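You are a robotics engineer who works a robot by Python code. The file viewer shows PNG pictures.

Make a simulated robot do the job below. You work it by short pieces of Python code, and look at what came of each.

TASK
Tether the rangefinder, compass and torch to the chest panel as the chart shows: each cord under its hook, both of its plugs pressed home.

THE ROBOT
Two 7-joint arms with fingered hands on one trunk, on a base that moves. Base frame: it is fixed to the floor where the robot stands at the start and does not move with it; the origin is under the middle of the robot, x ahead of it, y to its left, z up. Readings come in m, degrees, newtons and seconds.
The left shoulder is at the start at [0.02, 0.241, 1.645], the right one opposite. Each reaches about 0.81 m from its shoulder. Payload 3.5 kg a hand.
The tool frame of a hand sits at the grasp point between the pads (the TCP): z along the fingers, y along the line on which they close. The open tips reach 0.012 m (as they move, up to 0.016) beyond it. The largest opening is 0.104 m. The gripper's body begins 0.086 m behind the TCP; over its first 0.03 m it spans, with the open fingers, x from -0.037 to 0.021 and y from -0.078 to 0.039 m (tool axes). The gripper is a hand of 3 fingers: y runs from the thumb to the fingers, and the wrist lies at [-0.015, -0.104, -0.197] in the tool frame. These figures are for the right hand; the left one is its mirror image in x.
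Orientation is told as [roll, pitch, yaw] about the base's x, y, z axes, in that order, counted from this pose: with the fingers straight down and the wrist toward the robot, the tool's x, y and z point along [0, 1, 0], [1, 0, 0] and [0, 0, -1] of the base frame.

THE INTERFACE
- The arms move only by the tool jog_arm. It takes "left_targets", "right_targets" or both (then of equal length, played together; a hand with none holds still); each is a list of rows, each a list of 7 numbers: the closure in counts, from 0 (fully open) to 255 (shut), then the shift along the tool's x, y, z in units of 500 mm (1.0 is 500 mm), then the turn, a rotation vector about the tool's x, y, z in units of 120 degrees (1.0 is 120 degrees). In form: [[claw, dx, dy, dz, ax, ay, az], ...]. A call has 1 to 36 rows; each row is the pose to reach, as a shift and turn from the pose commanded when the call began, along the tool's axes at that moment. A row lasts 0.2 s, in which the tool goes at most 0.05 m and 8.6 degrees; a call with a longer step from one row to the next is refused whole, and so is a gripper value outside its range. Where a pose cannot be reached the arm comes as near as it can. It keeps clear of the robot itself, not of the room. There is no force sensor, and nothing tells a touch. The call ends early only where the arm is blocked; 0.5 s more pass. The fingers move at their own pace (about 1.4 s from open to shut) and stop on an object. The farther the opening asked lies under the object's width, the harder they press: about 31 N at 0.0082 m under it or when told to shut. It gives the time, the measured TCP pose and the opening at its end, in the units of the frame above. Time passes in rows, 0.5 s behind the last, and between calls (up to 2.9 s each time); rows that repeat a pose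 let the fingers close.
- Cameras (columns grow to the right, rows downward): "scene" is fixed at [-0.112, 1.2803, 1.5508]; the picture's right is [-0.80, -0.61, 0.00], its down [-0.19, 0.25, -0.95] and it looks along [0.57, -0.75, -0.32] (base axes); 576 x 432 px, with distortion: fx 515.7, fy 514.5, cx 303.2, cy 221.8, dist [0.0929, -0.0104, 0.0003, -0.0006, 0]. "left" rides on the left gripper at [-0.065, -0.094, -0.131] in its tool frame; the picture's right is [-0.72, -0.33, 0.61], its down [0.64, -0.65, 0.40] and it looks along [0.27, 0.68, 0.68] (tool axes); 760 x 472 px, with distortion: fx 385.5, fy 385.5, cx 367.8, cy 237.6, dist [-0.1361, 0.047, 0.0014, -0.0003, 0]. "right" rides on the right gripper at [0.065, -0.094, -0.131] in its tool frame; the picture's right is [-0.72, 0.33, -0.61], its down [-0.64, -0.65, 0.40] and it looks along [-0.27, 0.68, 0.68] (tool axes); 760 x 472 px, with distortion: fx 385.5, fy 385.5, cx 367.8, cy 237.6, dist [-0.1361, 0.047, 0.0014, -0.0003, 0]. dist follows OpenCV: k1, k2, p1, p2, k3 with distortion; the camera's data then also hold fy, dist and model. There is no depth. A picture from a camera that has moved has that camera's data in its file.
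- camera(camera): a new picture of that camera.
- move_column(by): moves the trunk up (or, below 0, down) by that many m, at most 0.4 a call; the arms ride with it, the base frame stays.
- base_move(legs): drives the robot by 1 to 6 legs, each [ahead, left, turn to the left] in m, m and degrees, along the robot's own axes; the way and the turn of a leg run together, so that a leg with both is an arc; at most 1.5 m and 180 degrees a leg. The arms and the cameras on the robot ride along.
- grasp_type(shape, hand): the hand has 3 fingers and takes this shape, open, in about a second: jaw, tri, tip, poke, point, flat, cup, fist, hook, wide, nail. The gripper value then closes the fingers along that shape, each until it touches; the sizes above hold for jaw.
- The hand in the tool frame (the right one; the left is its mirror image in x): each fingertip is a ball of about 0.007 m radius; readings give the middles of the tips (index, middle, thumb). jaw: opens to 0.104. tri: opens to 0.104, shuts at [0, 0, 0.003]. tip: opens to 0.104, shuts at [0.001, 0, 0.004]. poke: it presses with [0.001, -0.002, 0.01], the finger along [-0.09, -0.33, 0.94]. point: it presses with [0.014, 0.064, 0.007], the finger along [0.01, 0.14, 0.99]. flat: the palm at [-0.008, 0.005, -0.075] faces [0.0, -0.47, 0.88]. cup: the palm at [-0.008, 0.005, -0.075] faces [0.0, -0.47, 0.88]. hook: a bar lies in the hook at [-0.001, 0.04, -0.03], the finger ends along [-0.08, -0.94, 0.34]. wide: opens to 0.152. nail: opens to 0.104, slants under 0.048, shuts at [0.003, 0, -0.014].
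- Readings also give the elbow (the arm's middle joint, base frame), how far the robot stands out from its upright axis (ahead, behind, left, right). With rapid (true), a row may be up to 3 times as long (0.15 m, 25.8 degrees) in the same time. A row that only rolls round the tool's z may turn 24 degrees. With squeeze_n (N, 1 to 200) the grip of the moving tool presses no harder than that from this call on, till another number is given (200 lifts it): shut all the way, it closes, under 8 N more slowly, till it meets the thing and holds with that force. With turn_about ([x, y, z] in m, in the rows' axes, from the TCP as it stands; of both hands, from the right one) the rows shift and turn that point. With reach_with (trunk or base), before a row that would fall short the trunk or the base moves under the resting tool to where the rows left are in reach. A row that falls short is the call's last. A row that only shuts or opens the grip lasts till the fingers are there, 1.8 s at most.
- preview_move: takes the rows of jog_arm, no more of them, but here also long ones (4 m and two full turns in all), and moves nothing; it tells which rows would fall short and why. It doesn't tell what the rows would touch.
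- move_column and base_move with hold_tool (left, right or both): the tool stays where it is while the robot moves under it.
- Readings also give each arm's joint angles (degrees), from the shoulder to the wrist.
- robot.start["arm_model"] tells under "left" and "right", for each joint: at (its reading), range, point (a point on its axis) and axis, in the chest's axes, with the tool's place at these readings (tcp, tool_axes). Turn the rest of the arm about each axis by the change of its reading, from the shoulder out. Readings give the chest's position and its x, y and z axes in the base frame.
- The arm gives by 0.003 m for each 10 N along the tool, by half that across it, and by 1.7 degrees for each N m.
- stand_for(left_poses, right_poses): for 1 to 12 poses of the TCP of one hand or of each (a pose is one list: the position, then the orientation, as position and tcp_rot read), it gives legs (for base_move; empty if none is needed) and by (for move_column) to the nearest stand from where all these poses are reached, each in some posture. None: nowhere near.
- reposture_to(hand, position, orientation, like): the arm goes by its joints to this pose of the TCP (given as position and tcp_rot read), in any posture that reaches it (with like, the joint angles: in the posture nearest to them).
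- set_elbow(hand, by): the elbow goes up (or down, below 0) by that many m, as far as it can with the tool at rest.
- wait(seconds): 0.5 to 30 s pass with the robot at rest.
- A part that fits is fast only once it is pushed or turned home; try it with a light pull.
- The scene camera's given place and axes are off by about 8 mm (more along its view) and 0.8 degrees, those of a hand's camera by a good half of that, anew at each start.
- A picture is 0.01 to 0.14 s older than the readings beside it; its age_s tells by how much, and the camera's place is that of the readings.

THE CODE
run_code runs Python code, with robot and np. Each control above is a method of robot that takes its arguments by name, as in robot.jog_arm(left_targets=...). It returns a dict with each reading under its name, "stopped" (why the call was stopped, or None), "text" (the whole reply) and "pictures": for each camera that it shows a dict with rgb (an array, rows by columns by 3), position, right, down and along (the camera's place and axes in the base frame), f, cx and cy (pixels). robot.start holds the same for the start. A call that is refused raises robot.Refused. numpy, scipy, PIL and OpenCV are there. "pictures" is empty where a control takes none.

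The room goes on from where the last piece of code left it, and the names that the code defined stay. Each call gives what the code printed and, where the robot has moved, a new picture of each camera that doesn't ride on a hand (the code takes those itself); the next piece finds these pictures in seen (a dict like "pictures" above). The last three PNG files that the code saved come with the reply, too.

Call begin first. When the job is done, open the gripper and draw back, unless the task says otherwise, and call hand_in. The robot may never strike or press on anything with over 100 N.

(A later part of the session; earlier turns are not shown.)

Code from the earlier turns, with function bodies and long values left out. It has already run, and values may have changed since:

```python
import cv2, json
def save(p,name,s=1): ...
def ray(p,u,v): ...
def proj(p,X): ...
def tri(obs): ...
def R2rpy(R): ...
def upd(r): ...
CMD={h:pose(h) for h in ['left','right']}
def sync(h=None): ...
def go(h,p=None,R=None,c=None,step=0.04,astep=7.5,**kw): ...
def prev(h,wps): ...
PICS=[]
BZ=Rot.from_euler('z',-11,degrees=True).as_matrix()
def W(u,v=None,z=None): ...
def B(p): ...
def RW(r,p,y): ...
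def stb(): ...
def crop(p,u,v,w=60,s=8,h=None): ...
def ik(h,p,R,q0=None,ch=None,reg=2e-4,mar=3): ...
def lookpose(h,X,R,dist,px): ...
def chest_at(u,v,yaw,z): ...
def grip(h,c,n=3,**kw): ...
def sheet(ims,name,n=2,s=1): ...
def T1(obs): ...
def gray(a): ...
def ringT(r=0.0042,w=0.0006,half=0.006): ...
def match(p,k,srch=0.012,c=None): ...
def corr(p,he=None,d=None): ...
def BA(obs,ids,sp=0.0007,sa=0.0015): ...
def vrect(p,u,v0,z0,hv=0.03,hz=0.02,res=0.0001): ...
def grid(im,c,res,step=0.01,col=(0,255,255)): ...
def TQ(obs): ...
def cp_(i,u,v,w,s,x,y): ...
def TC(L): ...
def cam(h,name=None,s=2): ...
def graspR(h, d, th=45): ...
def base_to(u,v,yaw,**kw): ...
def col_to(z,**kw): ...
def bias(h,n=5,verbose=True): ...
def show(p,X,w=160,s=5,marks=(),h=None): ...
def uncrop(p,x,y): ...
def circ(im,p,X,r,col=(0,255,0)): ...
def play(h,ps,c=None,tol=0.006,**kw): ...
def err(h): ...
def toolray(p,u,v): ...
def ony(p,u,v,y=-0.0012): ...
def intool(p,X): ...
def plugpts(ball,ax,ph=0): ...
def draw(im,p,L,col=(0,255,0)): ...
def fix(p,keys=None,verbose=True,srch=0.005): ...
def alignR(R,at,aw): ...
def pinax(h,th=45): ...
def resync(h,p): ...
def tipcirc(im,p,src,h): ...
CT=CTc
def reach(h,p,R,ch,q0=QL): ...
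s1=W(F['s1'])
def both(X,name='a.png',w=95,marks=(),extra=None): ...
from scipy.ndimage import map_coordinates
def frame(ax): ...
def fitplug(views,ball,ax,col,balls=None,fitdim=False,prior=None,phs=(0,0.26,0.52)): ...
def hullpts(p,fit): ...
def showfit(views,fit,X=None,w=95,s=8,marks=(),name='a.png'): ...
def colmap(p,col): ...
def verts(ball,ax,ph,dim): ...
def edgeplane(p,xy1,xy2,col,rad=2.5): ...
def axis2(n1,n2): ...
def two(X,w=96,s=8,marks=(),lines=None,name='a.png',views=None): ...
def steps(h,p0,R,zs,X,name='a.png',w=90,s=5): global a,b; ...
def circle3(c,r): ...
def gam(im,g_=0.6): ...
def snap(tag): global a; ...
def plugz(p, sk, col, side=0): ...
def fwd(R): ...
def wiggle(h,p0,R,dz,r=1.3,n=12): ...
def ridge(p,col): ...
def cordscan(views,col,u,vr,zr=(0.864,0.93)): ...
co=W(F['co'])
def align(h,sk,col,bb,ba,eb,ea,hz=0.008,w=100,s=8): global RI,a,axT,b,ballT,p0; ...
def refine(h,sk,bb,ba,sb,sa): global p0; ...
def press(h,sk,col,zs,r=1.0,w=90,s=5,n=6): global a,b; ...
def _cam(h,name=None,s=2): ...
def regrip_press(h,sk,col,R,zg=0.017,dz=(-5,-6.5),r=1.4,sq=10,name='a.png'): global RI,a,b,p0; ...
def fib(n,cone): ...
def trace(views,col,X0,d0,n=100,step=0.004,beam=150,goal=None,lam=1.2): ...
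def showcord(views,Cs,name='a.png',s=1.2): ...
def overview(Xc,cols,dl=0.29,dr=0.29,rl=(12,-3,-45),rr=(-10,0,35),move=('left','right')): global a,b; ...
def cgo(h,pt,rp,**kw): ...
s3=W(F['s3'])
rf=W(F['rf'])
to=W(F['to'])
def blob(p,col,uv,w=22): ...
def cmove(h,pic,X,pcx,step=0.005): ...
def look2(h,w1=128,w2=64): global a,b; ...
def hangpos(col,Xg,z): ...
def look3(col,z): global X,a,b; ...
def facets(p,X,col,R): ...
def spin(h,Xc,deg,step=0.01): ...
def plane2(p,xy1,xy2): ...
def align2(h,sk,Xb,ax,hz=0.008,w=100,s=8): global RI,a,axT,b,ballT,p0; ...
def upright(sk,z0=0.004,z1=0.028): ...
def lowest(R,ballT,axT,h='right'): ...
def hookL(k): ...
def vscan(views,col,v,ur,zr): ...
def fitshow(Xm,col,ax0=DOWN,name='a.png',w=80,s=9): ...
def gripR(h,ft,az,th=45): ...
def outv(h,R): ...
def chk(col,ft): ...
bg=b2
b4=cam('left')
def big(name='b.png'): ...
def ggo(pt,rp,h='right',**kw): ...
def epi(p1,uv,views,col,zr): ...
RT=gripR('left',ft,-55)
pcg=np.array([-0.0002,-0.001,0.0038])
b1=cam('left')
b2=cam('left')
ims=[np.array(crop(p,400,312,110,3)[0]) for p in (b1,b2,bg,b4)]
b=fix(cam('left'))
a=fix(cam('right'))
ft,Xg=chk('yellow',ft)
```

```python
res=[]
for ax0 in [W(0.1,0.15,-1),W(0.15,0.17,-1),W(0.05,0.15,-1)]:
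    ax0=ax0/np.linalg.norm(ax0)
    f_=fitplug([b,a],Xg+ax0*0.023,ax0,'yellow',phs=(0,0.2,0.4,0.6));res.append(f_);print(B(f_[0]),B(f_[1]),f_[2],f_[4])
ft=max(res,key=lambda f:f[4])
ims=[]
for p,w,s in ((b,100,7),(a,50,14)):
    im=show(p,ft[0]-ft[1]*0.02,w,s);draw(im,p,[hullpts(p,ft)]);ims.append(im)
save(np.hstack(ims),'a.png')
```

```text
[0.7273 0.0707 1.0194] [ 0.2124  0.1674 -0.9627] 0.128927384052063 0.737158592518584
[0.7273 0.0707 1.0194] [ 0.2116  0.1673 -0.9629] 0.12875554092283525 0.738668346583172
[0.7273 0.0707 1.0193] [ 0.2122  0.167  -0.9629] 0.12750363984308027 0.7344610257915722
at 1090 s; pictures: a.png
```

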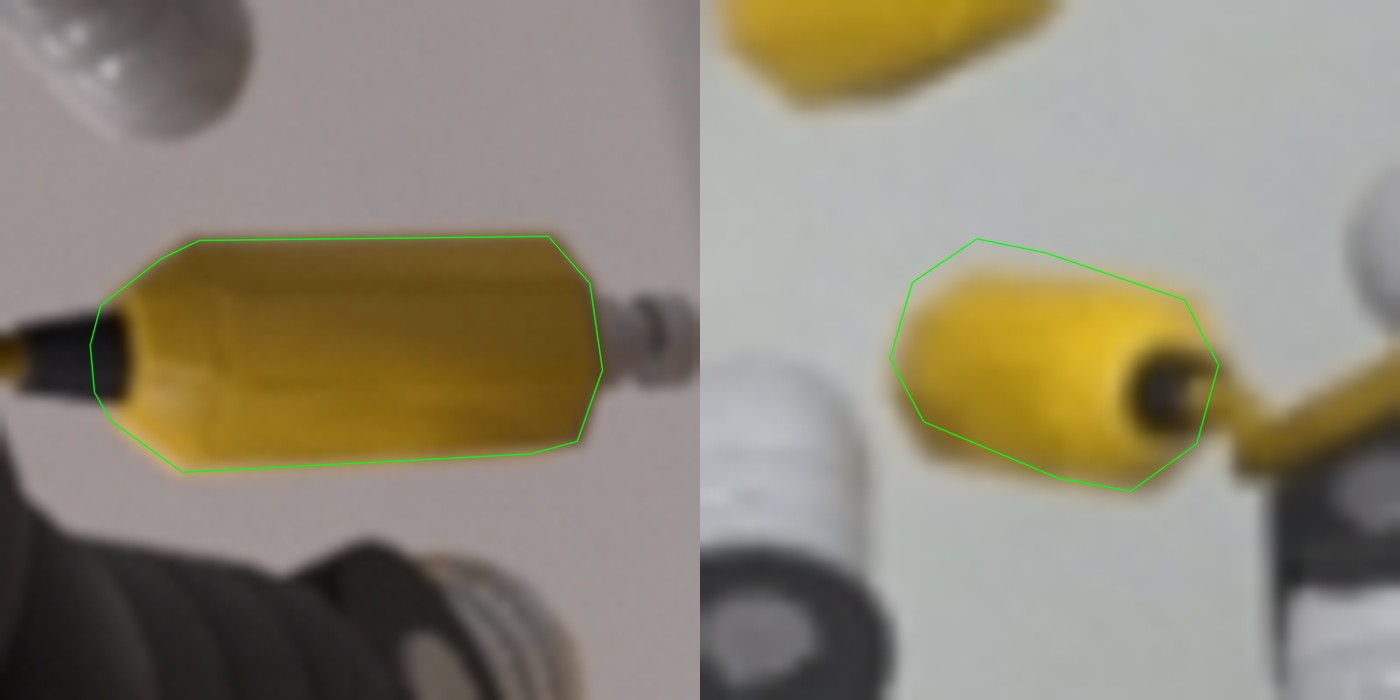

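```python
n1=plane2(b,(130,357),(660,341));n2=plane2(a,(247,366),(460,389))
ax=axis2(n1,n2);print(B(ax))
# top of body (boot root) as the common point
Xt,e=tri([uncrop(b,110,357),uncrop(a,467,393)]);print(B(Xt),e)
o,d=ray(*uncrop(b,662,341));
A_=np.array([ax,-d]).T;t=np.linalg.lstsq(A_,o-Xt,rcond=None)[0];ball=Xt+ax*t[0];print(B(ball),t)
ft=(ball,ax)+tuple(ft[2:])
ims=[]
for p,w,s in ((b,100,7),(a,50,14)):
    im=show(p,ft[0]-ft[1]*0.02,w,s);draw(im,p,[hullpts(p,ft)]);ims.append(im)
save(np.hstack(ims),'a.png')
Xg=ball-ax*0.023;t=intool(b,Xg);print(t,'out',(t[0]+t[2])*0.707,'down',(t[2]-t[0])*0.707)
for az in (-56,-85):print('want',R2rpy(BZ.T@gripR('left',ft,az)))
for p in (bg,b4,b2): print(p['tcp'][0],p.get('fixed'))
print(ballT,axT)
```

```text
[ 0.1077  0.1755 -0.9786]
[0.7203 0.0642 1.0541] [0.0004 0.0004]
[0.7242 0.0706 1.0187] [0.0362 0.1722]
[-0.0013 -0.0016  0.005 ] out 0.0026151378396367594 down 0.00448100229979666
want [ 56.8118   1.2959 -37.7245]
want [ 52.4932   9.2474 -82.2517]
[0.7251 0.038  1.0145] None
[0.8415 0.0906 0.9951] None
[ 0.7202 -0.0728  1.0454] None
[-0.0166 -0.0034  0.0225] [-0.6823 -0.041   0.7299]
at 1090 s; pictures: a.png
```

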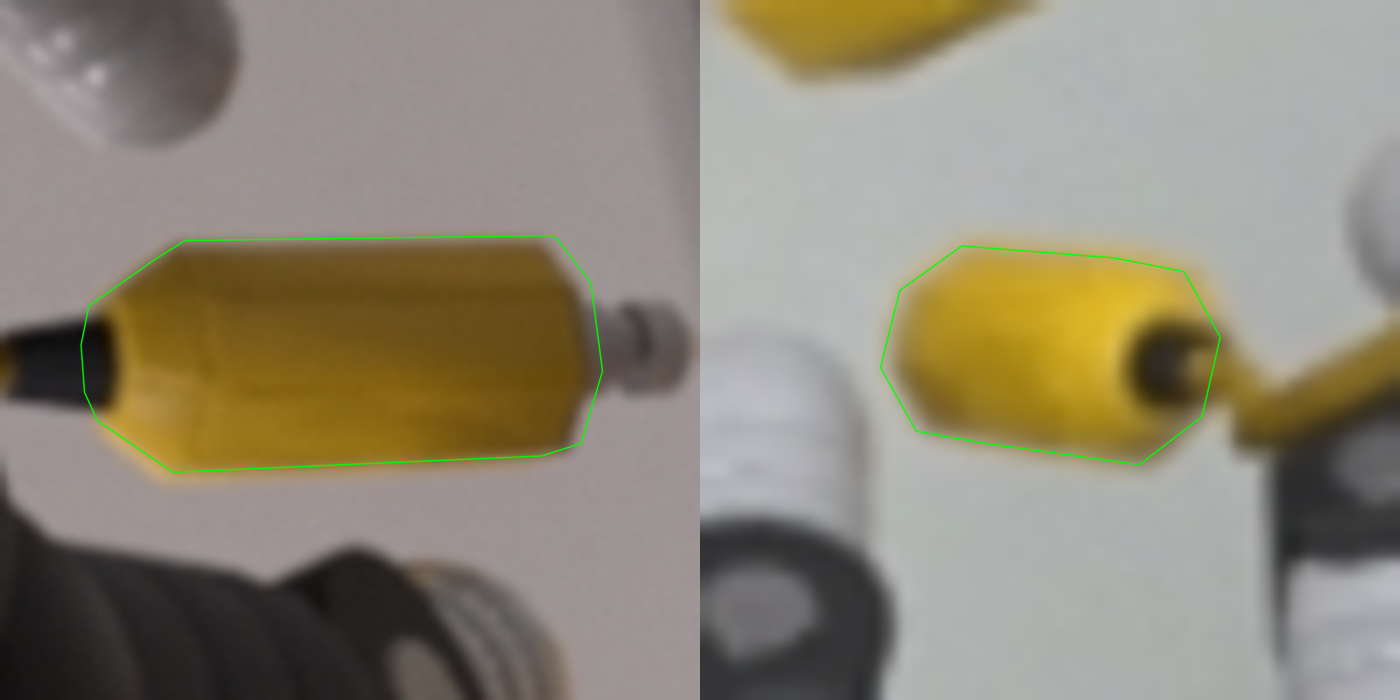

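```python
def facets(p,ft,name='b.png'):
    bl,axx,ph,dim=ft[:4]
    vd=bl-axx*0.016-p['position'];vd-= (vd@axx)*axx;vd/=np.linalg.norm(vd);sd=np.cross(axx,vd)
    ss=np.arange(-0.009,0.00901,0.00004);tt=np.arange(-0.005,0.042,0.00004)
    X=(bl[None,None]-axx*tt[None,:,None]+sd*ss[:,None,None]).reshape(-1,3);uv=proj(p,X)
    G=p['rgb'].astype('f4')
    im=np.stack([map_coordinates(G[...,k],[uv[:,1],uv[:,0]],order=3).reshape(len(ss),len(tt)) for k in range(3)],-1)
    m=np.median(im[150:300,400:800],axis=(0,1));im=np.clip((im-m)*4+128,0,255).astype('u1').copy()
    V=verts(*ft[:4]);c=V[:8].mean(0);D=np.linalg.norm(bl-axx*0.016-p['position'])
    for v in V[:8]:
        if (v-c)@vd<0:
            s_=(v-c)@sd*D/(D+(v-c)@vd);y=int((s_+0.009)/0.00004);cv2.line(im,(0,y),(330,y),(0,255,0),1);print(round(s_*1000,1),end=' ')
    save(im,name)
facets(b,ft)
RT=gripR('left',ft,-56);print(prev('left',[(Xg-RT@pcg,RT)]))
```

```text
6.7 3.7 -1.6 -5.9 left hand would fall short: row 1 (row 1: joint 2 at its end (1 is at the shoulder); short by 0.001 m and 9.0 degrees; the last pose is in reach with the trunk moved by -0.15 m; with reach_with the robot looks for a place from which the rows are in reach)
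left fingertips at the last pose, as now bent (base frame): [[0.739, -0.092, 1.041], [0.694, -0.097, 1.077], [0.707, -0.055, 1.044]]
at 1090 s; pictures: scene, b.png
```

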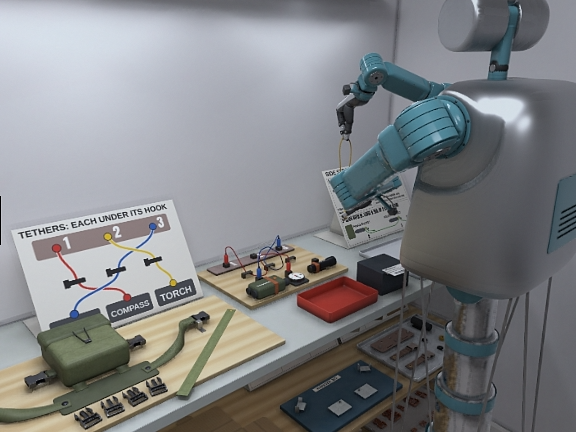

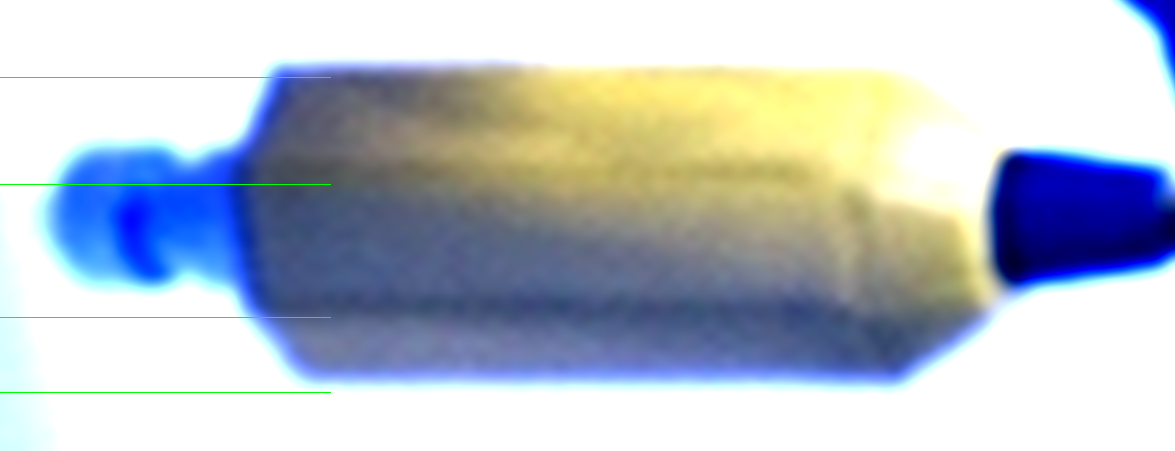

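```python
def setph(p,ft,edges):
    bl,axx,ph,dim=ft[:4]
    vd=bl-axx*0.016-p['position'];vd-= (vd@axx)*axx;D=np.linalg.norm(vd);vd/=D;sd=np.cross(axx,vd);best=None
    for ph in np.radians(np.arange(0,45,0.5)):
        V=verts(bl,axx,ph,dim);c=V[:8].mean(0);s_=np.array([(v-c)@sd*D/(D+(v-c)@vd)*1000 for v in V[:8] if (v-c)@vd<0])
        e=sum(np.abs(s_-x).min()**2 for x in edges)
        if best is None or e<best[0]: best=(e,ph)
    return (bl,axx,best[1],dim,best[0])
ft=setph(b,ft,[-2.0,3.3]);print(ft[4])
for az in (-40,-85):
    RT=gripR('left',ft,az);print(R2rpy(BZ.T@RT));print(prev('left',[(Xg-RT@pcg,RT)]))
```

```text
0.005257701055017076
[ 56.7086   2.0346 -41.2728]
left hand would fall short: row 1 (row 1: joint 2 at its end (1 is at the shoulder); short by 0.001 m and 6.0 degrees; the last pose is in reach with the trunk moved by -0.1 m; with reach_with the robot looks for a place from which the rows are in reach)
left fingertips at the last pose, as now bent (base frame): [[0.738, -0.092, 1.041], [0.693, -0.095, 1.078], [0.708, -0.054, 1.044]]
[ 51.8932   9.7012 -85.8957]
every row is in reach
left fingertips at the last pose, as now bent (base frame): [[0.72, -0.097, 1.038], [0.688, -0.073, 1.08], [0.726, -0.05, 1.047]]
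at 1090 s; pictures: scene
```

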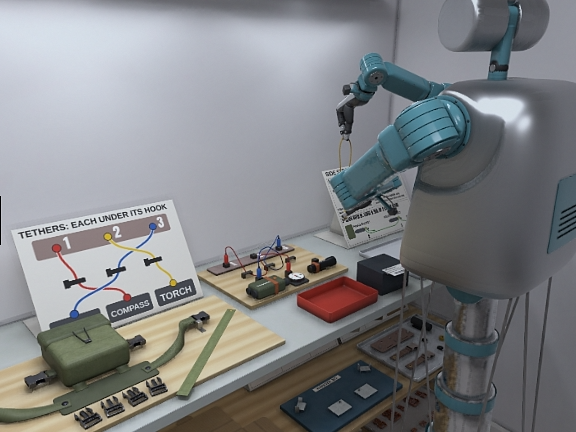

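```python
resync('left',b)
pl,Rl=CMD['left']
go('left',pl-outv('left',Rl)*0.022,Rl,step=0.008)
go('left',Xg-RT@pcg-outv('left',RT)*0.02,RT,step=0.008,astep=5)
upd(robot.wait(seconds=0.5))
b=fix(cam('left'));a=fix(cam('right'))
ims=[]
for p,w,s in ((b,100,7),(a,50,14)):
    im=show(p,ft[0]-ft[1]*0.02,w,s);draw(im,p,[hullpts(p,ft)]);ims.append(im)
save(np.hstack(ims),'a.png');facets(b,ft);stb()
```

```text
fix ['to', 'n3'] [ 0.2 -0.7 -0.1] [-0.01  0.01  0.03] res 0.075
fix ['s2', 'n1', 'n2', 'n3'] [-0.2  0.3 -0.4] [0.02 0.03 0.01] res 0.1
5.4 0.7 -4.4 -6.8 left B [0.6993 0.0642 1.042 ] [ 51.8  10.2 -85.5] gap 0.0327 tip q [62.2, -0.2, -94.7, 77.9, 12.7, -48.4, -5.5] elb [0.474 0.397 1.253]
right B [0.7202 0.0847 1.2933] [  0.2   0.2 -15.3] gap 0.0002 tip q [88.2, 23.3, -68.9, 96.9, 50.8, -106.2, 78.3] elb [ 0.523 -0.15   1.396]
t 1093.2 base [0.19   0.1725] 2.6 chest [0.1992 0.1695 1.4007] [0.9891, -0.1454, -0.024] [-0.495, 0.259] [0.569, 0.24, 0.293, 0.404]
at 1093 s; pictures: scene, a.png, b.png
```

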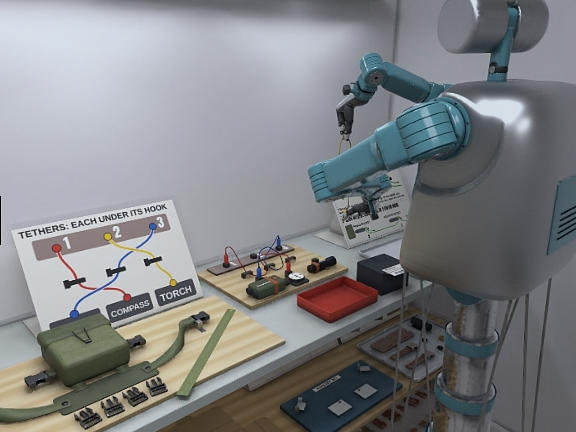

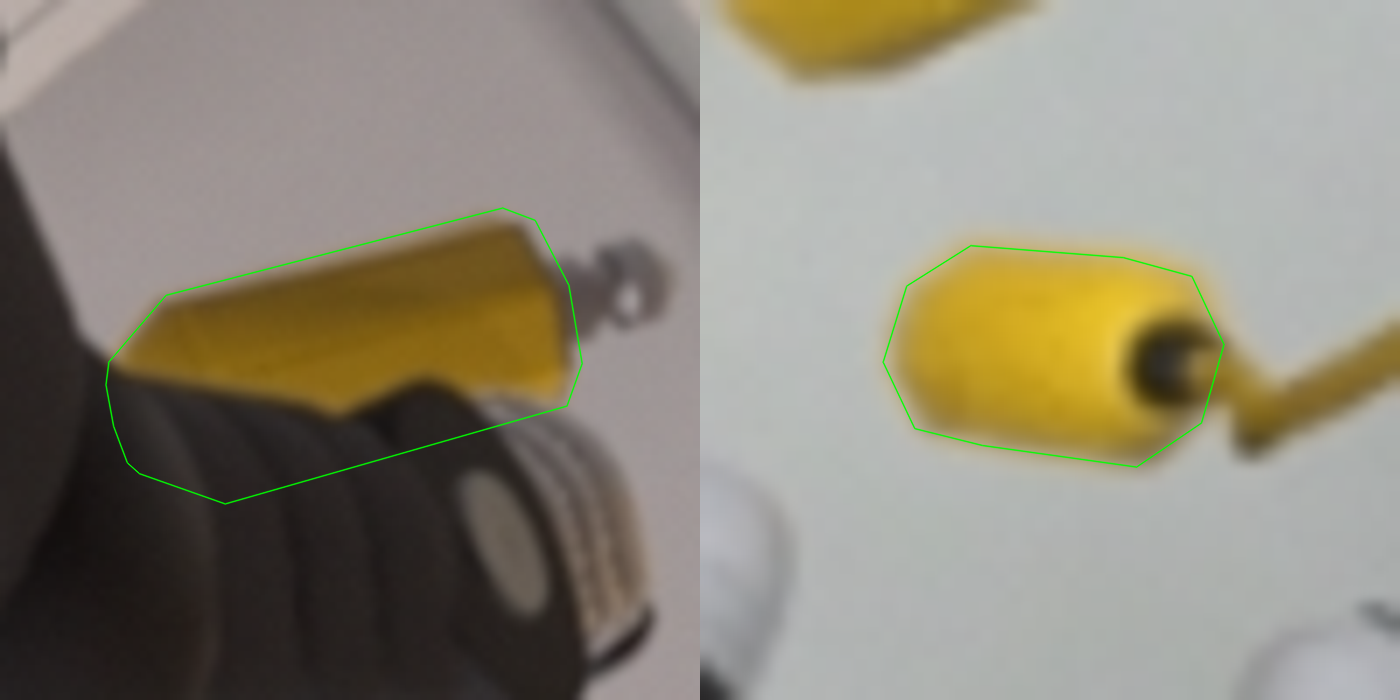

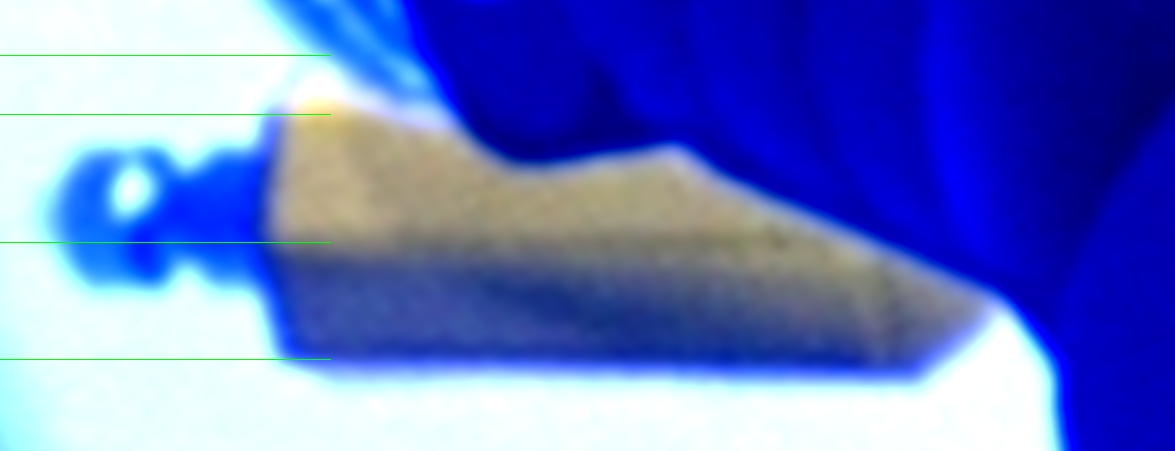

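```python
resync('left',b)
pcg=np.array([-0.0001,-0.0012,0.004])
go('left',Xg-RT@pcg,RT,step=0.004)
grip('left',192,3)
upd(robot.wait(seconds=0.5))
b=fix(cam('left'));a=fix(cam('right'))
ims=[]
for p,w,s in ((b,128,6),(a,64,12)):
    im=show(p,Xg,w,s,[Xg]);draw(im,p,[hullpts(p,ft)]);tipcirc(im,p,b,'left');ims.append(im)
save(np.hstack(ims),'a.png');facets(b,ft)
t=intool(b,Xg);print(t,'out',(t[0]+t[2])*0.707,'down',(t[2]-t[0])*0.707)
```

```text
left gap 0.0245 [[0.0003, 0.0199, 0.0036], [0.009, -0.0048, -0.047], [-0.0001, -0.0196, 0.0029]]
fix ['to', 'n3'] [-0.6  0.3 -0.5] [ 0.    0.03 -0.01] res 0.05
fix ['s2', 'n1', 'n2', 'n3'] [-0.1  0.4 -0.5] [0.01 0.03 0.03] res 0.15
5.7 1.2 -4.1 -6.7 [ 0.0019 -0.0002  0.0035] out 0.0038482301886643418 down 0.0011275751358251305
at 1097 s; pictures: scene, a.png, b.png
```

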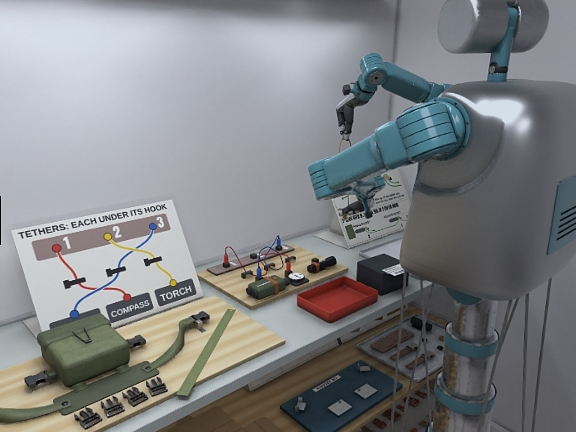

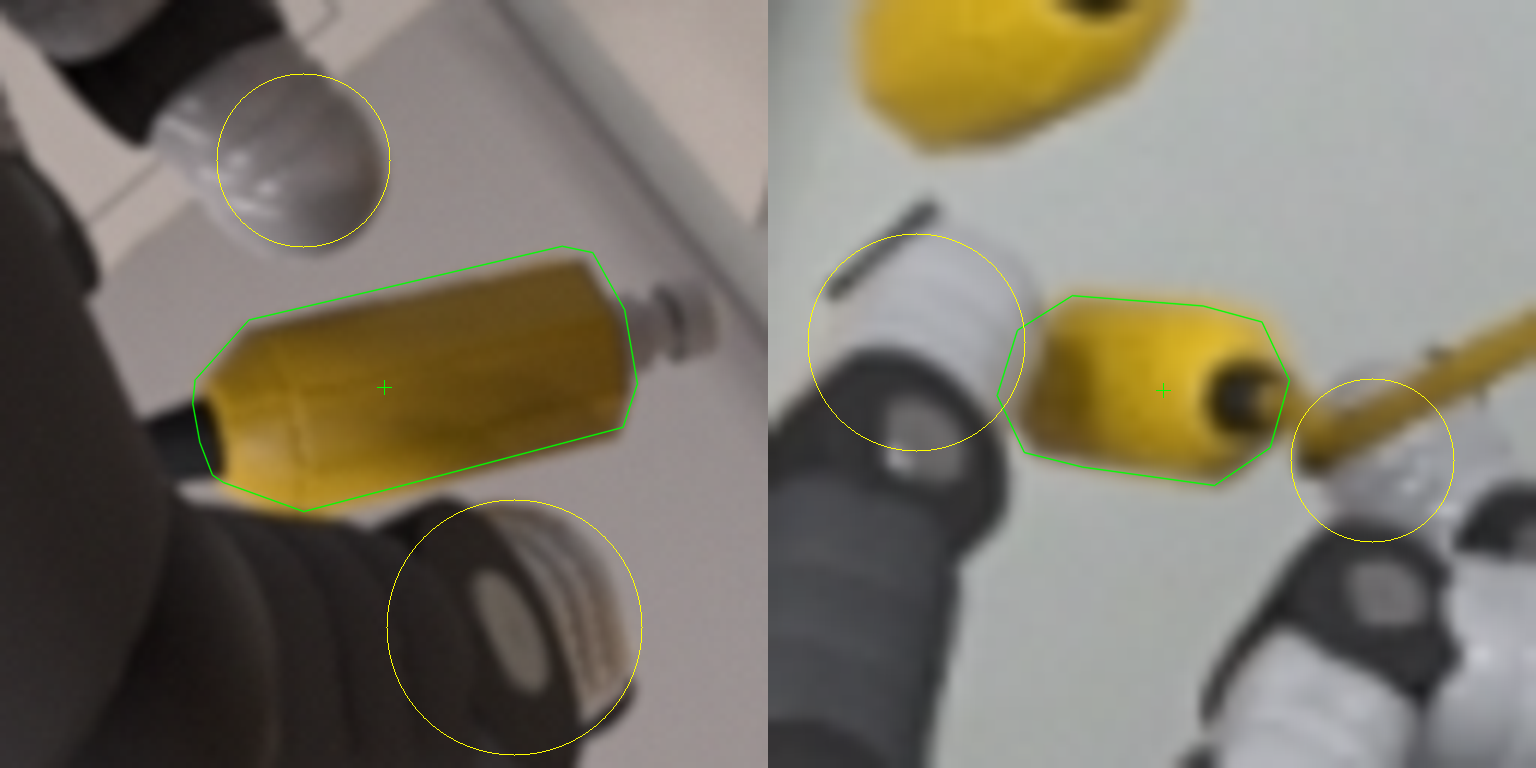

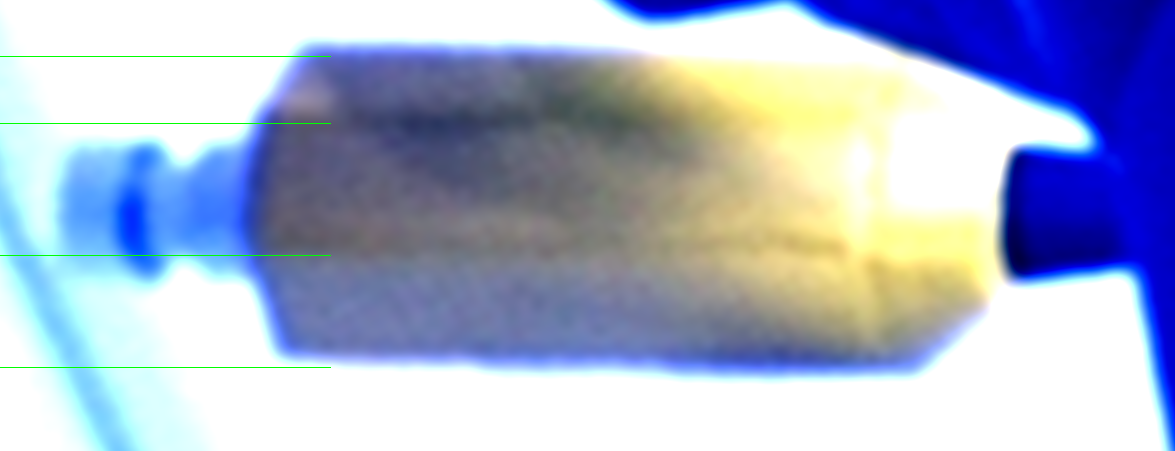

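```python
pcg=np.array([0.0,-0.001,0.0038])
print(cmove('left',b,Xg,pcg))
upd(robot.wait(seconds=0.5))
b=fix(cam('left'));t=intool(b,Xg);print(t,'out',(t[0]+t[2])*0.707,'down',(t[2]-t[0])*0.707)
grip('left',208,3);b1=cam('left')
grip('left',255,6,squeeze_n=4);b2=cam('left');a=fix(cam('right'))
ims=[np.array(crop(p,400,312,110,3)[0]) for p in (b,b1,b2,bg,b4)]
save(np.hstack(ims),'a.png');save(show(a,Xg,80,8),'b.png')
```

```text
[ 1.0358 -1.0116  1.5284]
fix ['to', 'n3'] [ 0.3 -1.9 -0.1] [-0.03  0.01 -0.05] res 0.075
[-0.0026 -0.0037  0.0037] out 0.0007562548521974533 down 0.004480544954048423
left gap 0.0209 [[-0.0013, 0.0162, 0.0028], [0.009, -0.0048, -0.047], [-0.0001, -0.0178, 0.0026]]
left gap 0.0037 [[-0.0004, 0.0121, 0.0045], [0.01, -0.0034, -0.0549], [-0.0003, -0.0106, 0.0032]]
fix ['s2', 'n1', 'n2', 'n3'] [-0.1  0.4 -0.5] [0.01 0.03 0.03] res 0.15
at 1101 s; pictures: scene, a.png, b.png
```

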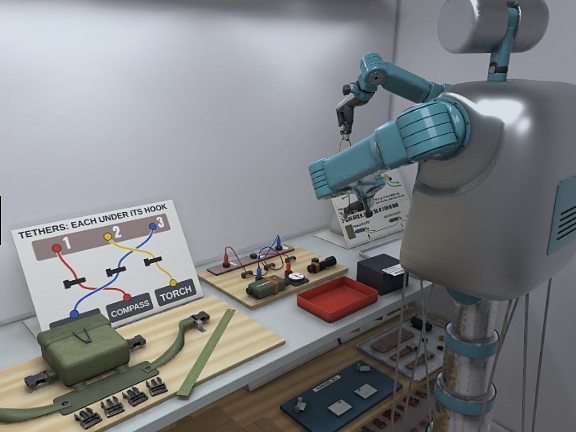

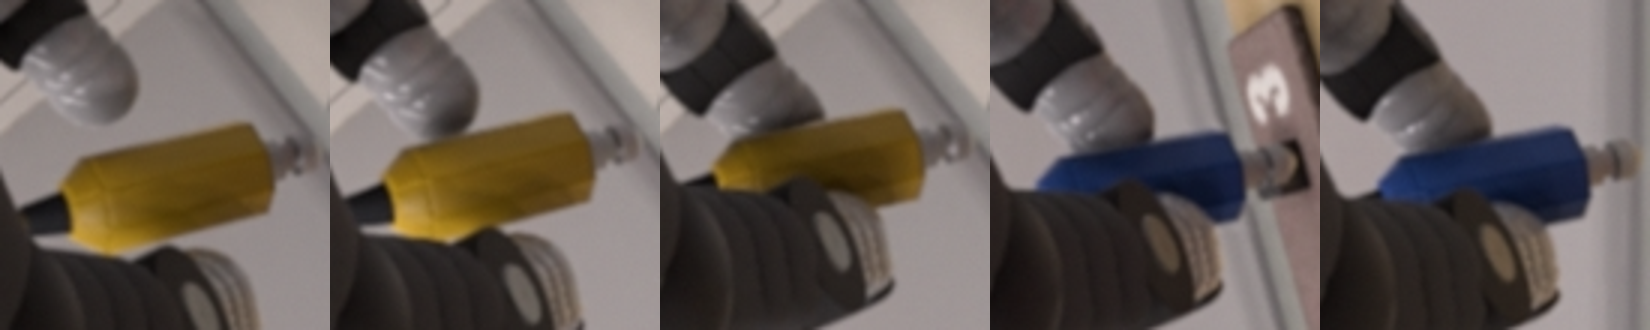

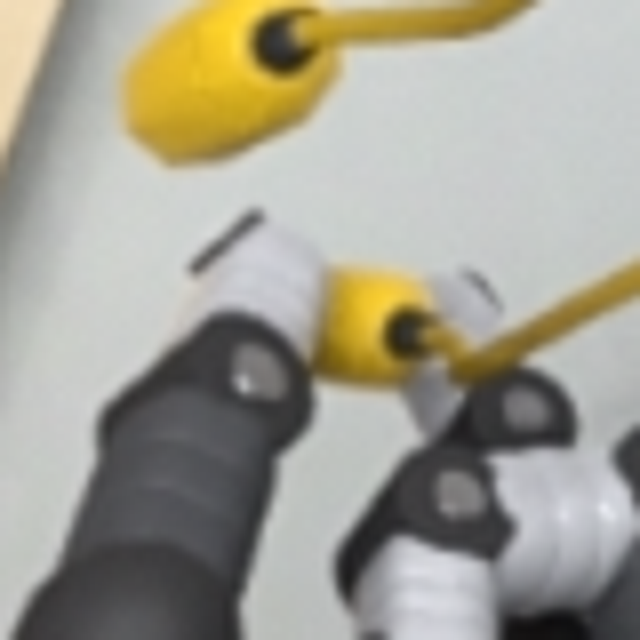

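```python
grip('left',255,5,squeeze_n=8);b3=cam('left');upd(robot.wait(seconds=2));b5=cam('left')
grip('left',255,5,squeeze_n=10);upd(robot.wait(seconds=2));b6=cam('left');a=fix(cam('right'))
ims=[np.array(crop(p,400,312,110,3)[0]) for p in (b2,b3,b5,b6,bg)]
save(np.hstack(ims),'a.png');save(show(a,Xg,80,8),'b.png');stb()
```

```text
left gap 0.0053 [[-0.0008, 0.0111, 0.0043], [0.008, -0.0018, -0.0576], [-0.0003, -0.0106, 0.0032]]
left gap 0.0026 [[-0.001, 0.0119, 0.0055], [0.0079, -0.001, -0.0597], [-0.0003, -0.0106, 0.0032]]
fix ['s2', 'n1', 'n2', 'n3'] [-0.1  0.4 -0.5] [0.01 0.03 0.03] res 0.15
left B [0.7204 0.064  1.0448] [ 52.1   9.8 -85.9] gap 0.0028 tip q [63.5, -1.1, -94.3, 73.4, 15.1, -44.3, -7.7] elb [0.473 0.39  1.257]
right B [0.7202 0.0847 1.2933] [  0.2   0.1 -15.3] gap 0.0002 tip q [88.2, 23.3, -68.9, 96.9, 50.8, -106.2, 78.3] elb [ 0.523 -0.15   1.396]
t 1107.5 base [0.19   0.1725] 2.6 chest [0.1992 0.1695 1.4007] [0.9891, -0.1454, -0.024] [-0.495, 0.259] [0.569, 0.24, 0.294, 0.404]
at 1108 s; pictures: scene, a.png, b.png
```

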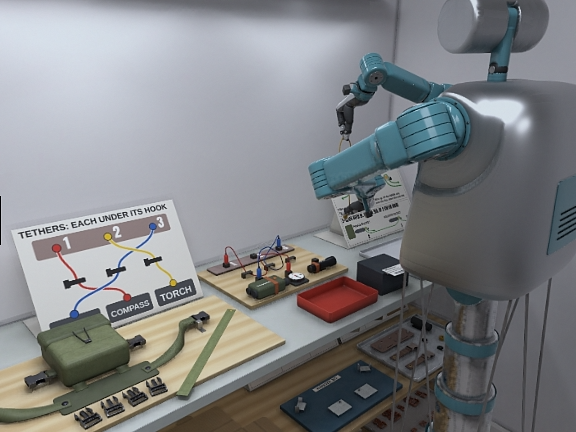

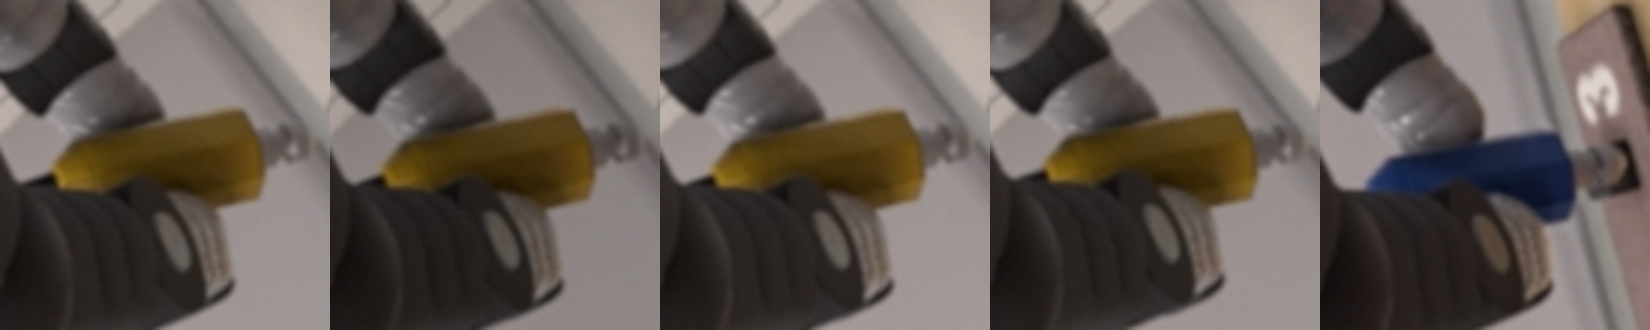

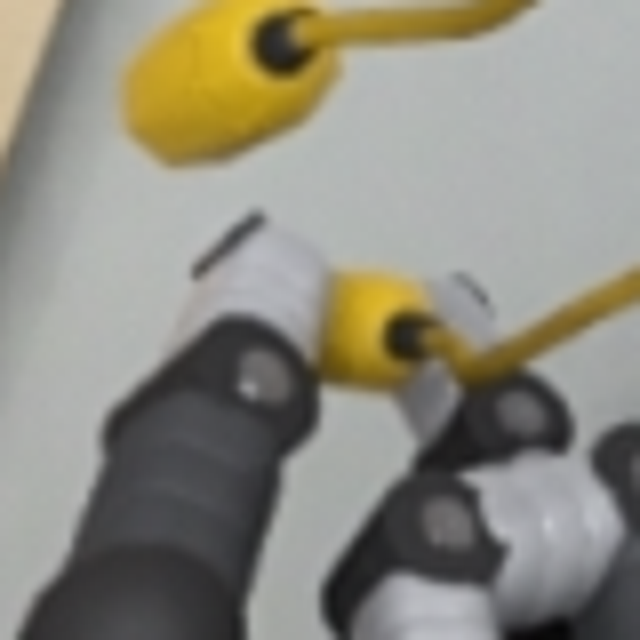

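```python
grip('left',255,2,squeeze_n=8)
sk=to
for rp in [(-22,-18,53),(-22,-18,35),(-15,-10,30),(-10,-20,20),(-25,-10,40)]:
  for dist,px in [(0.25,(230,230)),(0.28,(230,230)),(0.28,(260,330)),(0.28,(300,170))]:
    R=RW(*rp);p=lookpose('right',sk+[0,0,0.02],R,dist,px);c=p+R@CT['right'][0];d=B(c-sk)
    print(rp,dist,px,'tcp',B(p).round(3),'chord',round(np.linalg.norm(p-sk-[0,0,0.05]),3),'cam az',round(np.degrees(np.arctan2(d[1],d[0]))),'el',round(np.degrees(np.arctan2(d[2],np.hypot(d[0],d[1])))))
```

```text
left gap 0.0035 [[-0.0011, 0.011, 0.0052], [0.0079, -0.001, -0.0597], [-0.0016, -0.0107, 0.0029]]
(-22, -18, 53) 0.25 (230, 230) tcp [0.74  0.087 0.999] chord 0.094 cam az -149 el 38
(-22, -18, 53) 0.28 (230, 230) tcp [0.719 0.074 1.016] chord 0.119 cam az -149 el 38
(-22, -18, 53) 0.28 (260, 330) tcp [0.695 0.141 1.02 ] chord 0.098 cam az -167 el 39
(-22, -18, 53) 0.28 (300, 170) tcp [0.704 0.043 0.962] chord 0.133 cam az -145 el 26
(-22, -18, 35) 0.25 (230, 230) tcp [0.717 0.096 0.999] chord 0.094 cam az -167 el 38
(-22, -18, 35) 0.28 (230, 230) tcp [0.693 0.091 1.016] chord 0.119 cam az -167 el 38
(-22, -18, 35) 0.28 (260, 330) tcp [0.691 0.162 1.02 ] chord 0.098 cam az 175 el 39
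(-22, -18, 35) 0.28 (300, 170) tcp [0.67  0.066 0.962] chord 0.133 cam az -163 el 26
(-15, -10, 30) 0.25 (230, 230) tcp [0.728 0.096 1.003] chord 0.093 cam az -167 el 48
(-15, -10, 30) 0.28 (230, 230) tcp [0.707 0.091 1.024] chord 0.117 cam az -167 el 47
(-15, -10, 30) 0.28 (260, 330) tcp [0.71  0.162 1.03 ] chord 0.095 cam az 172 el 49
(-15, -10, 30) 0.28 (300, 170) tcp [0.673 0.069 0.976] chord 0.13 cam az -164 el 35
(-10, -20, 20) 0.25 (230, 230) tcp [0.708 0.09  0.988] chord 0.098 cam az -170 el 39
(-10, -20, 20) 0.28 (230, 230) tcp [0.684 0.086 1.005] chord 0.122 cam az -170 el 39
(-10, -20, 20) 0.28 (260, 330) tcp [0.696 0.154 1.023] chord 0.098 cam az 172 el 43
(-10, -20, 20) 0.28 (300, 170) tcp [0.654 0.077 0.95 ] chord 0.136 cam az -169 el 27
(-25, -10, 40) 0.25 (230, 230) tcp [0.729 0.104 1.01 ] chord 0.091 cam az -167 el 44
(-25, -10, 40) 0.28 (230, 230) tcp [0.707 0.099 1.029] chord 0.116 cam az -167 el 44
(-25, -10, 40) 0.28 (260, 330) tcp [0.699 0.17  1.025] chord 0.097 cam az 173 el 43
(-25, -10, 40) 0.28 (300, 170) tcp [0.681 0.066 0.981] chord 0.129 cam az -161 el 32
at 1108 s; pictures: scene
```

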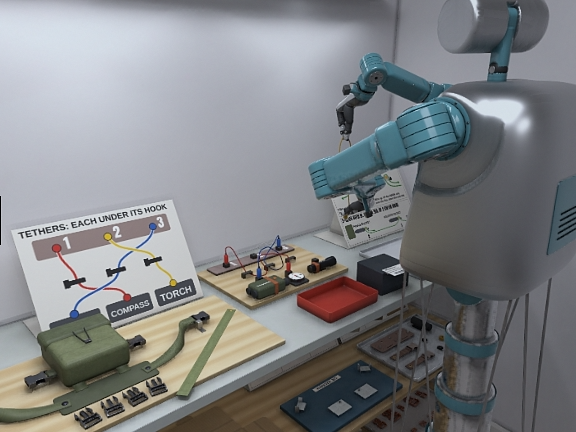

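```python
ks=list(PICS.keys());print(len(ks),ks[:3],list(PICS[ks[-1]].keys()))
last=None
for k in ks:
    p=PICS[k];h=p.get('cam',p.get('h',p.get('name')))
    tp,tR=p['tcp'];key=(h,tuple((B(tp)/0.03).round()))
    for nm,sk in dict(s1=s1,s3=s3,co=co,rf=rf).items():
        if np.linalg.norm(tp-sk)<0.03 and k+1 in PICS and k%4==0:
            q=PICS[k+1];d=B(p['position']-sk);d2=B(q['position']-sk)
            if np.linalg.norm(d-d2)>0.05: print(k,nm,R2rpy(BZ.T@tR).round(0),'az',round(np.degrees(np.arctan2(d[1],d[0]))),'| other',R2rpy(BZ.T@q['tcp'][1]).round(0),B(q['tcp'][0]-sk).round(3),'az',round(np.degrees(np.arctan2(d2[1],d2[0]))),'el',round(np.degrees(np.arctan2(d2[2],np.hypot(d2[0],d2[1])))),round(np.linalg.norm(d2),2),proj(q,sk)[0].round(0))
```

```text
Traceback (most recent call last):
  File "code224", line 1, in <module>
    ks=list(PICS.keys());print(len(ks),ks[:3],list(PICS[ks[-1]].keys()))
            ^^^^^^^^^
AttributeError: 'list' object has no attribute 'keys'
at 1108 s; pictures: none, as the robot has not moved
```

```python
print(len(PICS),list(PICS[-1].keys()))
prevk=-99
for k,p in enumerate(PICS[:-1]):
    if not isinstance(p,dict) or 'tcp' not in p or 'tcp' not in PICS[k+1]: continue
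    tp,tR=p['tcp']
    for nm,sk in dict(s1=s1,s3=s3,co=co,rf=rf).items():
        if np.linalg.norm(tp-sk)<0.035 and k-prevk>7:
            q=PICS[k+1];d=B(p['position']-sk);d2=B(q['position']-sk)
            if np.linalg.norm(d-d2)>0.05:
                prevk=k;print(k,nm,R2rpy(BZ.T@tR).round(0),'az',round(np.degrees(np.arctan2(d[1],d[0]))),'| other',R2rpy(BZ.T@q['tcp'][1]).round(0),B(q['tcp'][0]-sk).round(3),'az',round(np.degrees(np.arctan2(d2[1],d2[0]))),'el',round(np.degrees(np.arctan2(d2[2],np.hypot(d2[0],d2[1])))),round(np.linalg.norm(d2),2),proj(q,sk)[0].round(0))
```

```text
486 ['position', 'right', 'down', 'along', 'f', 'cx', 'cy', 'fy', 'dist', 'model', 'age_s', 'rgb', 'hand', 'id', 'tcp', 'raw']
91 s1 [ 48.  -5. -64.] az 173 | other [-22. -18.  55.] [-0.001 -0.131  0.08 ] az -134 el 32 0.27 [214. 150.]
99 s1 [ 48.  -5. -64.] az 173 | other [-22. -18.  55.] [-0.002 -0.131  0.08 ] az -134 el 32 0.27 [214. 150.]
107 s1 [ 48.  -5. -65.] az 173 | other [-22. -18.  55.] [-0.002 -0.132  0.08 ] az -134 el 31 0.27 [218. 149.]
182 co [-46.  -5.  55.] az 179 | other [ 35. -15. -88.] [0.04  0.097 0.073] az 113 el 29 0.24 [505. 148.]
191 co [-46.  -5.  55.] az 179 | other [ 35. -15. -88.] [0.04  0.097 0.073] az 113 el 29 0.24 [506. 149.]
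199 co [-47.  -5.  55.] az 179 | other [ 35. -15. -88.] [0.04  0.097 0.073] az 113 el 29 0.24 [506. 149.]
294 s3 [ 44.  -2. -60.] az 177 | other [-23. -18.  53.] [ 0.002 -0.126  0.076] az -136 el 32 0.26 [212. 149.]
302 s3 [ 44.  -2. -60.] az 177 | other [-22. -18.  53.] [ 0.001 -0.125  0.076] az -136 el 32 0.26 [212. 150.]
310 s3 [ 44.  -2. -60.] az 176 | other [-22. -18.  53.] [ 0.001 -0.125  0.076] az -136 el 32 0.26 [212. 150.]
318 s3 [ 44.  -2. -60.] az 177 | other [-23. -18.  53.] [ 0.    -0.125  0.076] az -136 el 32 0.26 [212. 150.]
388 rf [ 43.  -2. -60.] az 177 | other [-25. -18.  62.] [-0.01  -0.158  0.098] az -129 el 30 0.31 [220. 141.]
396 rf [ 43.  -2. -60.] az 177 | other [-25. -18.  62.] [-0.011 -0.158  0.098] az -129 el 30 0.31 [220. 141.]
at 1108 s; pictures: none, as the robot has not moved
```

```python
sk=to
RO=RW(-20,-10,62);pO=lookpose('right',sk+[0,0,0.0],RO,0.30,(220,160));d=B(pO+RO@CT['right'][0]-sk)
print(B(pO),np.linalg.norm(pO-sk-[0,0,0.045]),np.degrees(np.arctan2(d[1],d[0])),np.degrees(np.arctan2(d[2],np.hypot(d[0],d[1]))))
RL=RW(45,0,-72)
for z in (1.40,1.32,1.26,1.21):
    ch=chest_at(0.19,0.1725,2.6,z)
    for h,p,R in (('left',sk+[0,0,0.12],RL),('left',sk+[0,0,0.06],RL),('left',sk+[0,0,0.005],RL),('right',pO+[0,0,0.1],RO),('right',pO,RO)):
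        q,e,ea,pts=ik(h,p,R,ch=ch);print(z,h,round(p[2],3),q.round(0),round(e,4),round(ea,1),B(pts[3]).round(2))
```

```text
[0.759  0.0294 1.0079] 0.14982578107547753 -128.48460119867252 39.54484878404108
1.4 left 1.018 [ 58.  11. -86.  74.  12. -39.   2.] 0.0 0.0 [0.46 0.45 1.24]
1.4 left 0.958 [ 52.   6. -85.  61.   4. -30.   4.] 0.0 0.0 [0.44 0.43 1.21]
1.4 left 0.903 [ 45.  -1. -80.  43.  -6. -18.   6.] 0.0 0.0 [0.42 0.39 1.19]
1.4 right 1.108 [ 71.  47. -84.  94.  63. -32. -10.] 0.0 0.0 [ 0.45 -0.26  1.32]
1.4 right 1.008 [  81.   38. -119.   82.   26.   -8.   40.] 0.0 0.0 [ 0.48 -0.22  1.34]
1.32 left 1.018 [ 67.  15. -84.  89.  20. -51.   0.] 0.0 0.0 [0.49 0.48 1.19]
1.32 left 0.958 [ 61.  13. -85.  81.  12. -44.   2.] 0.0 0.0 [0.47 0.47 1.16]
1.32 left 0.903 [ 55.  10. -85.  72.   5. -37.   4.] 0.0 0.0 [0.46 0.45 1.13]
1.32 right 1.108 [ 73.  49. -70. 102.  66. -47. -11.] 0.0 0.0 [ 0.46 -0.27  1.25]
1.32 right 1.008 [ 76.  48. -93.  96.  57. -27.  -1.] 0.0 0.0 [ 0.46 -0.26  1.25]
1.26 left 1.018 [ 74.  16. -81.  96.  26. -58.  -1.] 0.0 0.0 [0.51 0.49 1.15]
1.26 left 0.958 [ 67.  16. -83.  92.  18. -53.   1.] 0.0 0.0 [0.49 0.48 1.12]
1.26 left 0.903 [ 62.  14. -85.  85.  12. -46.   2.] 0.0 0.0 [0.48 0.47 1.1 ]
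1.26 right 1.108 [ 76.  49. -61. 105.  69. -58. -11.] 0.0 0.0 [ 0.47 -0.27  1.2 ]
1.26 right 1.008 [ 74.  51. -78. 103.  62. -40.  -6.] 0.0 0.0 [ 0.46 -0.27  1.19]
1.21 left 1.018 [ 79.  17. -78. 101.  31. -65.  -3.] 0.0 0.0 [0.52 0.49 1.13]
1.21 left 0.958 [ 73.  17. -81.  98.  24. -59.  -1.] 0.0 0.0 [0.51 0.49 1.1 ]
1.21 left 0.903 [ 67.  16. -83.  93.  17. -54.   1.] 0.0 0.0 [0.5  0.48 1.07]
1.21 right 1.108 [ 80.  47. -54. 106.  72. -66. -11.] 0.0 0.0 [ 0.49 -0.26  1.16]
1.21 right 1.008 [ 76.  52. -69. 107.  65. -49.  -8.] 0.0 0.0 [ 0.47 -0.28  1.14]
at 1108 s; pictures: none, as the robot has not moved
```

```python
sync()
ok=go('right',W(0.76,0.06,1.245),RW(-3,-2,-5),step=0.015,astep=5)
ok=ok and go('left',W(0.755,0.155,1.06),RL,step=0.015,astep=4)
ok=ok and go('right',W(0.76,0.03,1.14),RO,step=0.012,astep=5)
stb()
b=fix(cam('left'));a=fix(cam('right'));save(np.hstack([b['rgb'],a['rgb']]),'c.png')
```

```text
left B [0.7542 0.1562 1.0593] [ 45.   0. -72.] gap 0.0038 tip q [62.1, 12.0, -86.5, 81.0, 15.4, -44.7, 2.4] elb [0.472 0.458 1.255]
right B [0.7611 0.028  1.1392] [-20.2 -10.4  62.5] gap 0.0002 tip q [74.4, 48.1, -84.0, 96.4, 65.4, -34.7, -9.6] elb [ 0.452 -0.265  1.339]
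t 1114.9 base [0.19   0.1725] 2.6 chest [0.2001 0.1703 1.4026] [0.9891, -0.1454, -0.0236] [-0.495, 0.259] [0.587, 0.24, 0.337, 0.514]
fix ['to', 'n3'] [ 0.7 -0.3  0.8] [-0.02 -0.04 -0.05] res 0.1
fix ['s2', 'to', 'cc', 'btn'] [-0.   0.2 -0.5] [-0.03 -0.03 -0.  ] res 0.225
at 1115 s; pictures: scene, c.png
```

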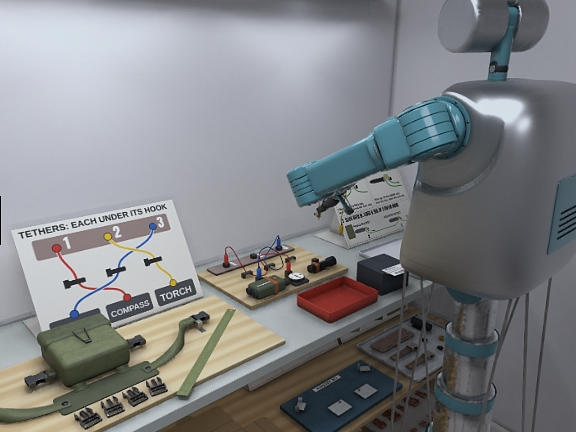

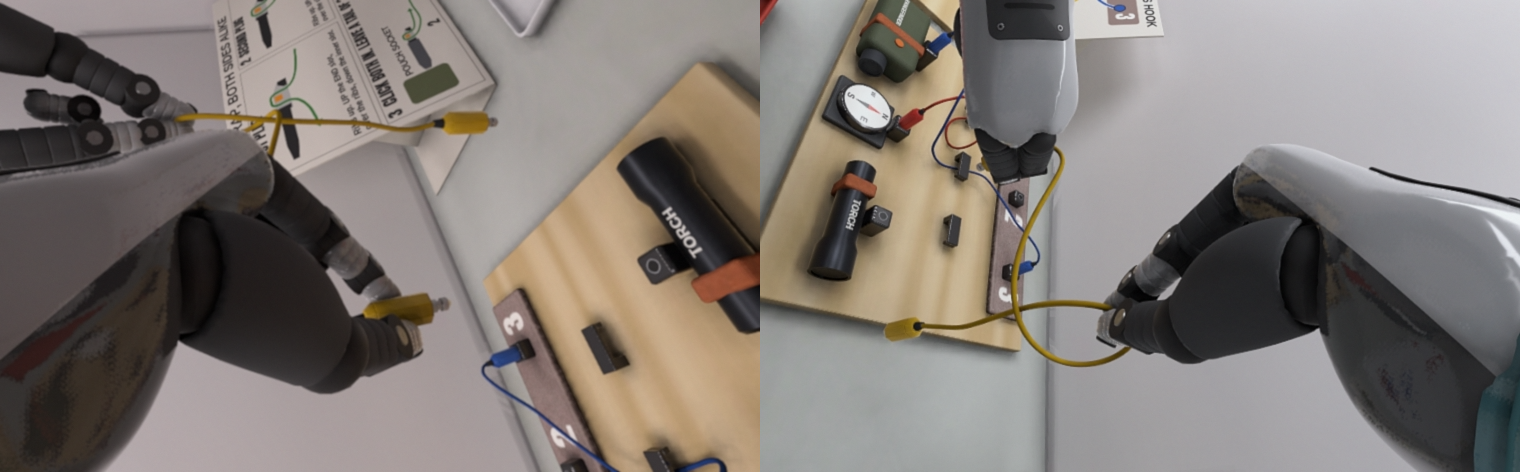

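```python
col_to(1.315);stb()
b=fix(cam('left'));a=fix(cam('right'));save(np.hstack([b['rgb'],a['rgb']]),'c.png')
```

```text
left B [0.7539 0.1542 0.9722] [ 44.6   0.  -72. ] gap 0.0038 tip q [50.2, 9.9, -67.7, 84.6, 11.9, -50.5, -15.6] elb [0.447 0.449 1.113]
right B [0.7604 0.0297 1.053 ] [-20.1 -10.3  62.3] gap 0.0002 tip q [59.0, 46.0, -59.9, 100.1, 59.9, -47.1, -15.8] elb [ 0.449 -0.256  1.195]
t 1117.1 base [0.19   0.1725] 2.6 chest [0.2122 0.1723 1.3127] [0.9877, -0.1452, -0.0574] [-0.407, 0.347] [0.586, 0.24, 0.335, 0.516]
fix ['to', 'n3'] [-0.6 -0.5 -0.6] [-0.01  0.01 -0.01] res 0.025
fix ['to', 'n2', 'n3', 'cc'] [ 0.8  0.2 -0.2] [ 0.   -0.07  0.03] res 0.2
at 1117 s; pictures: scene, c.png
```

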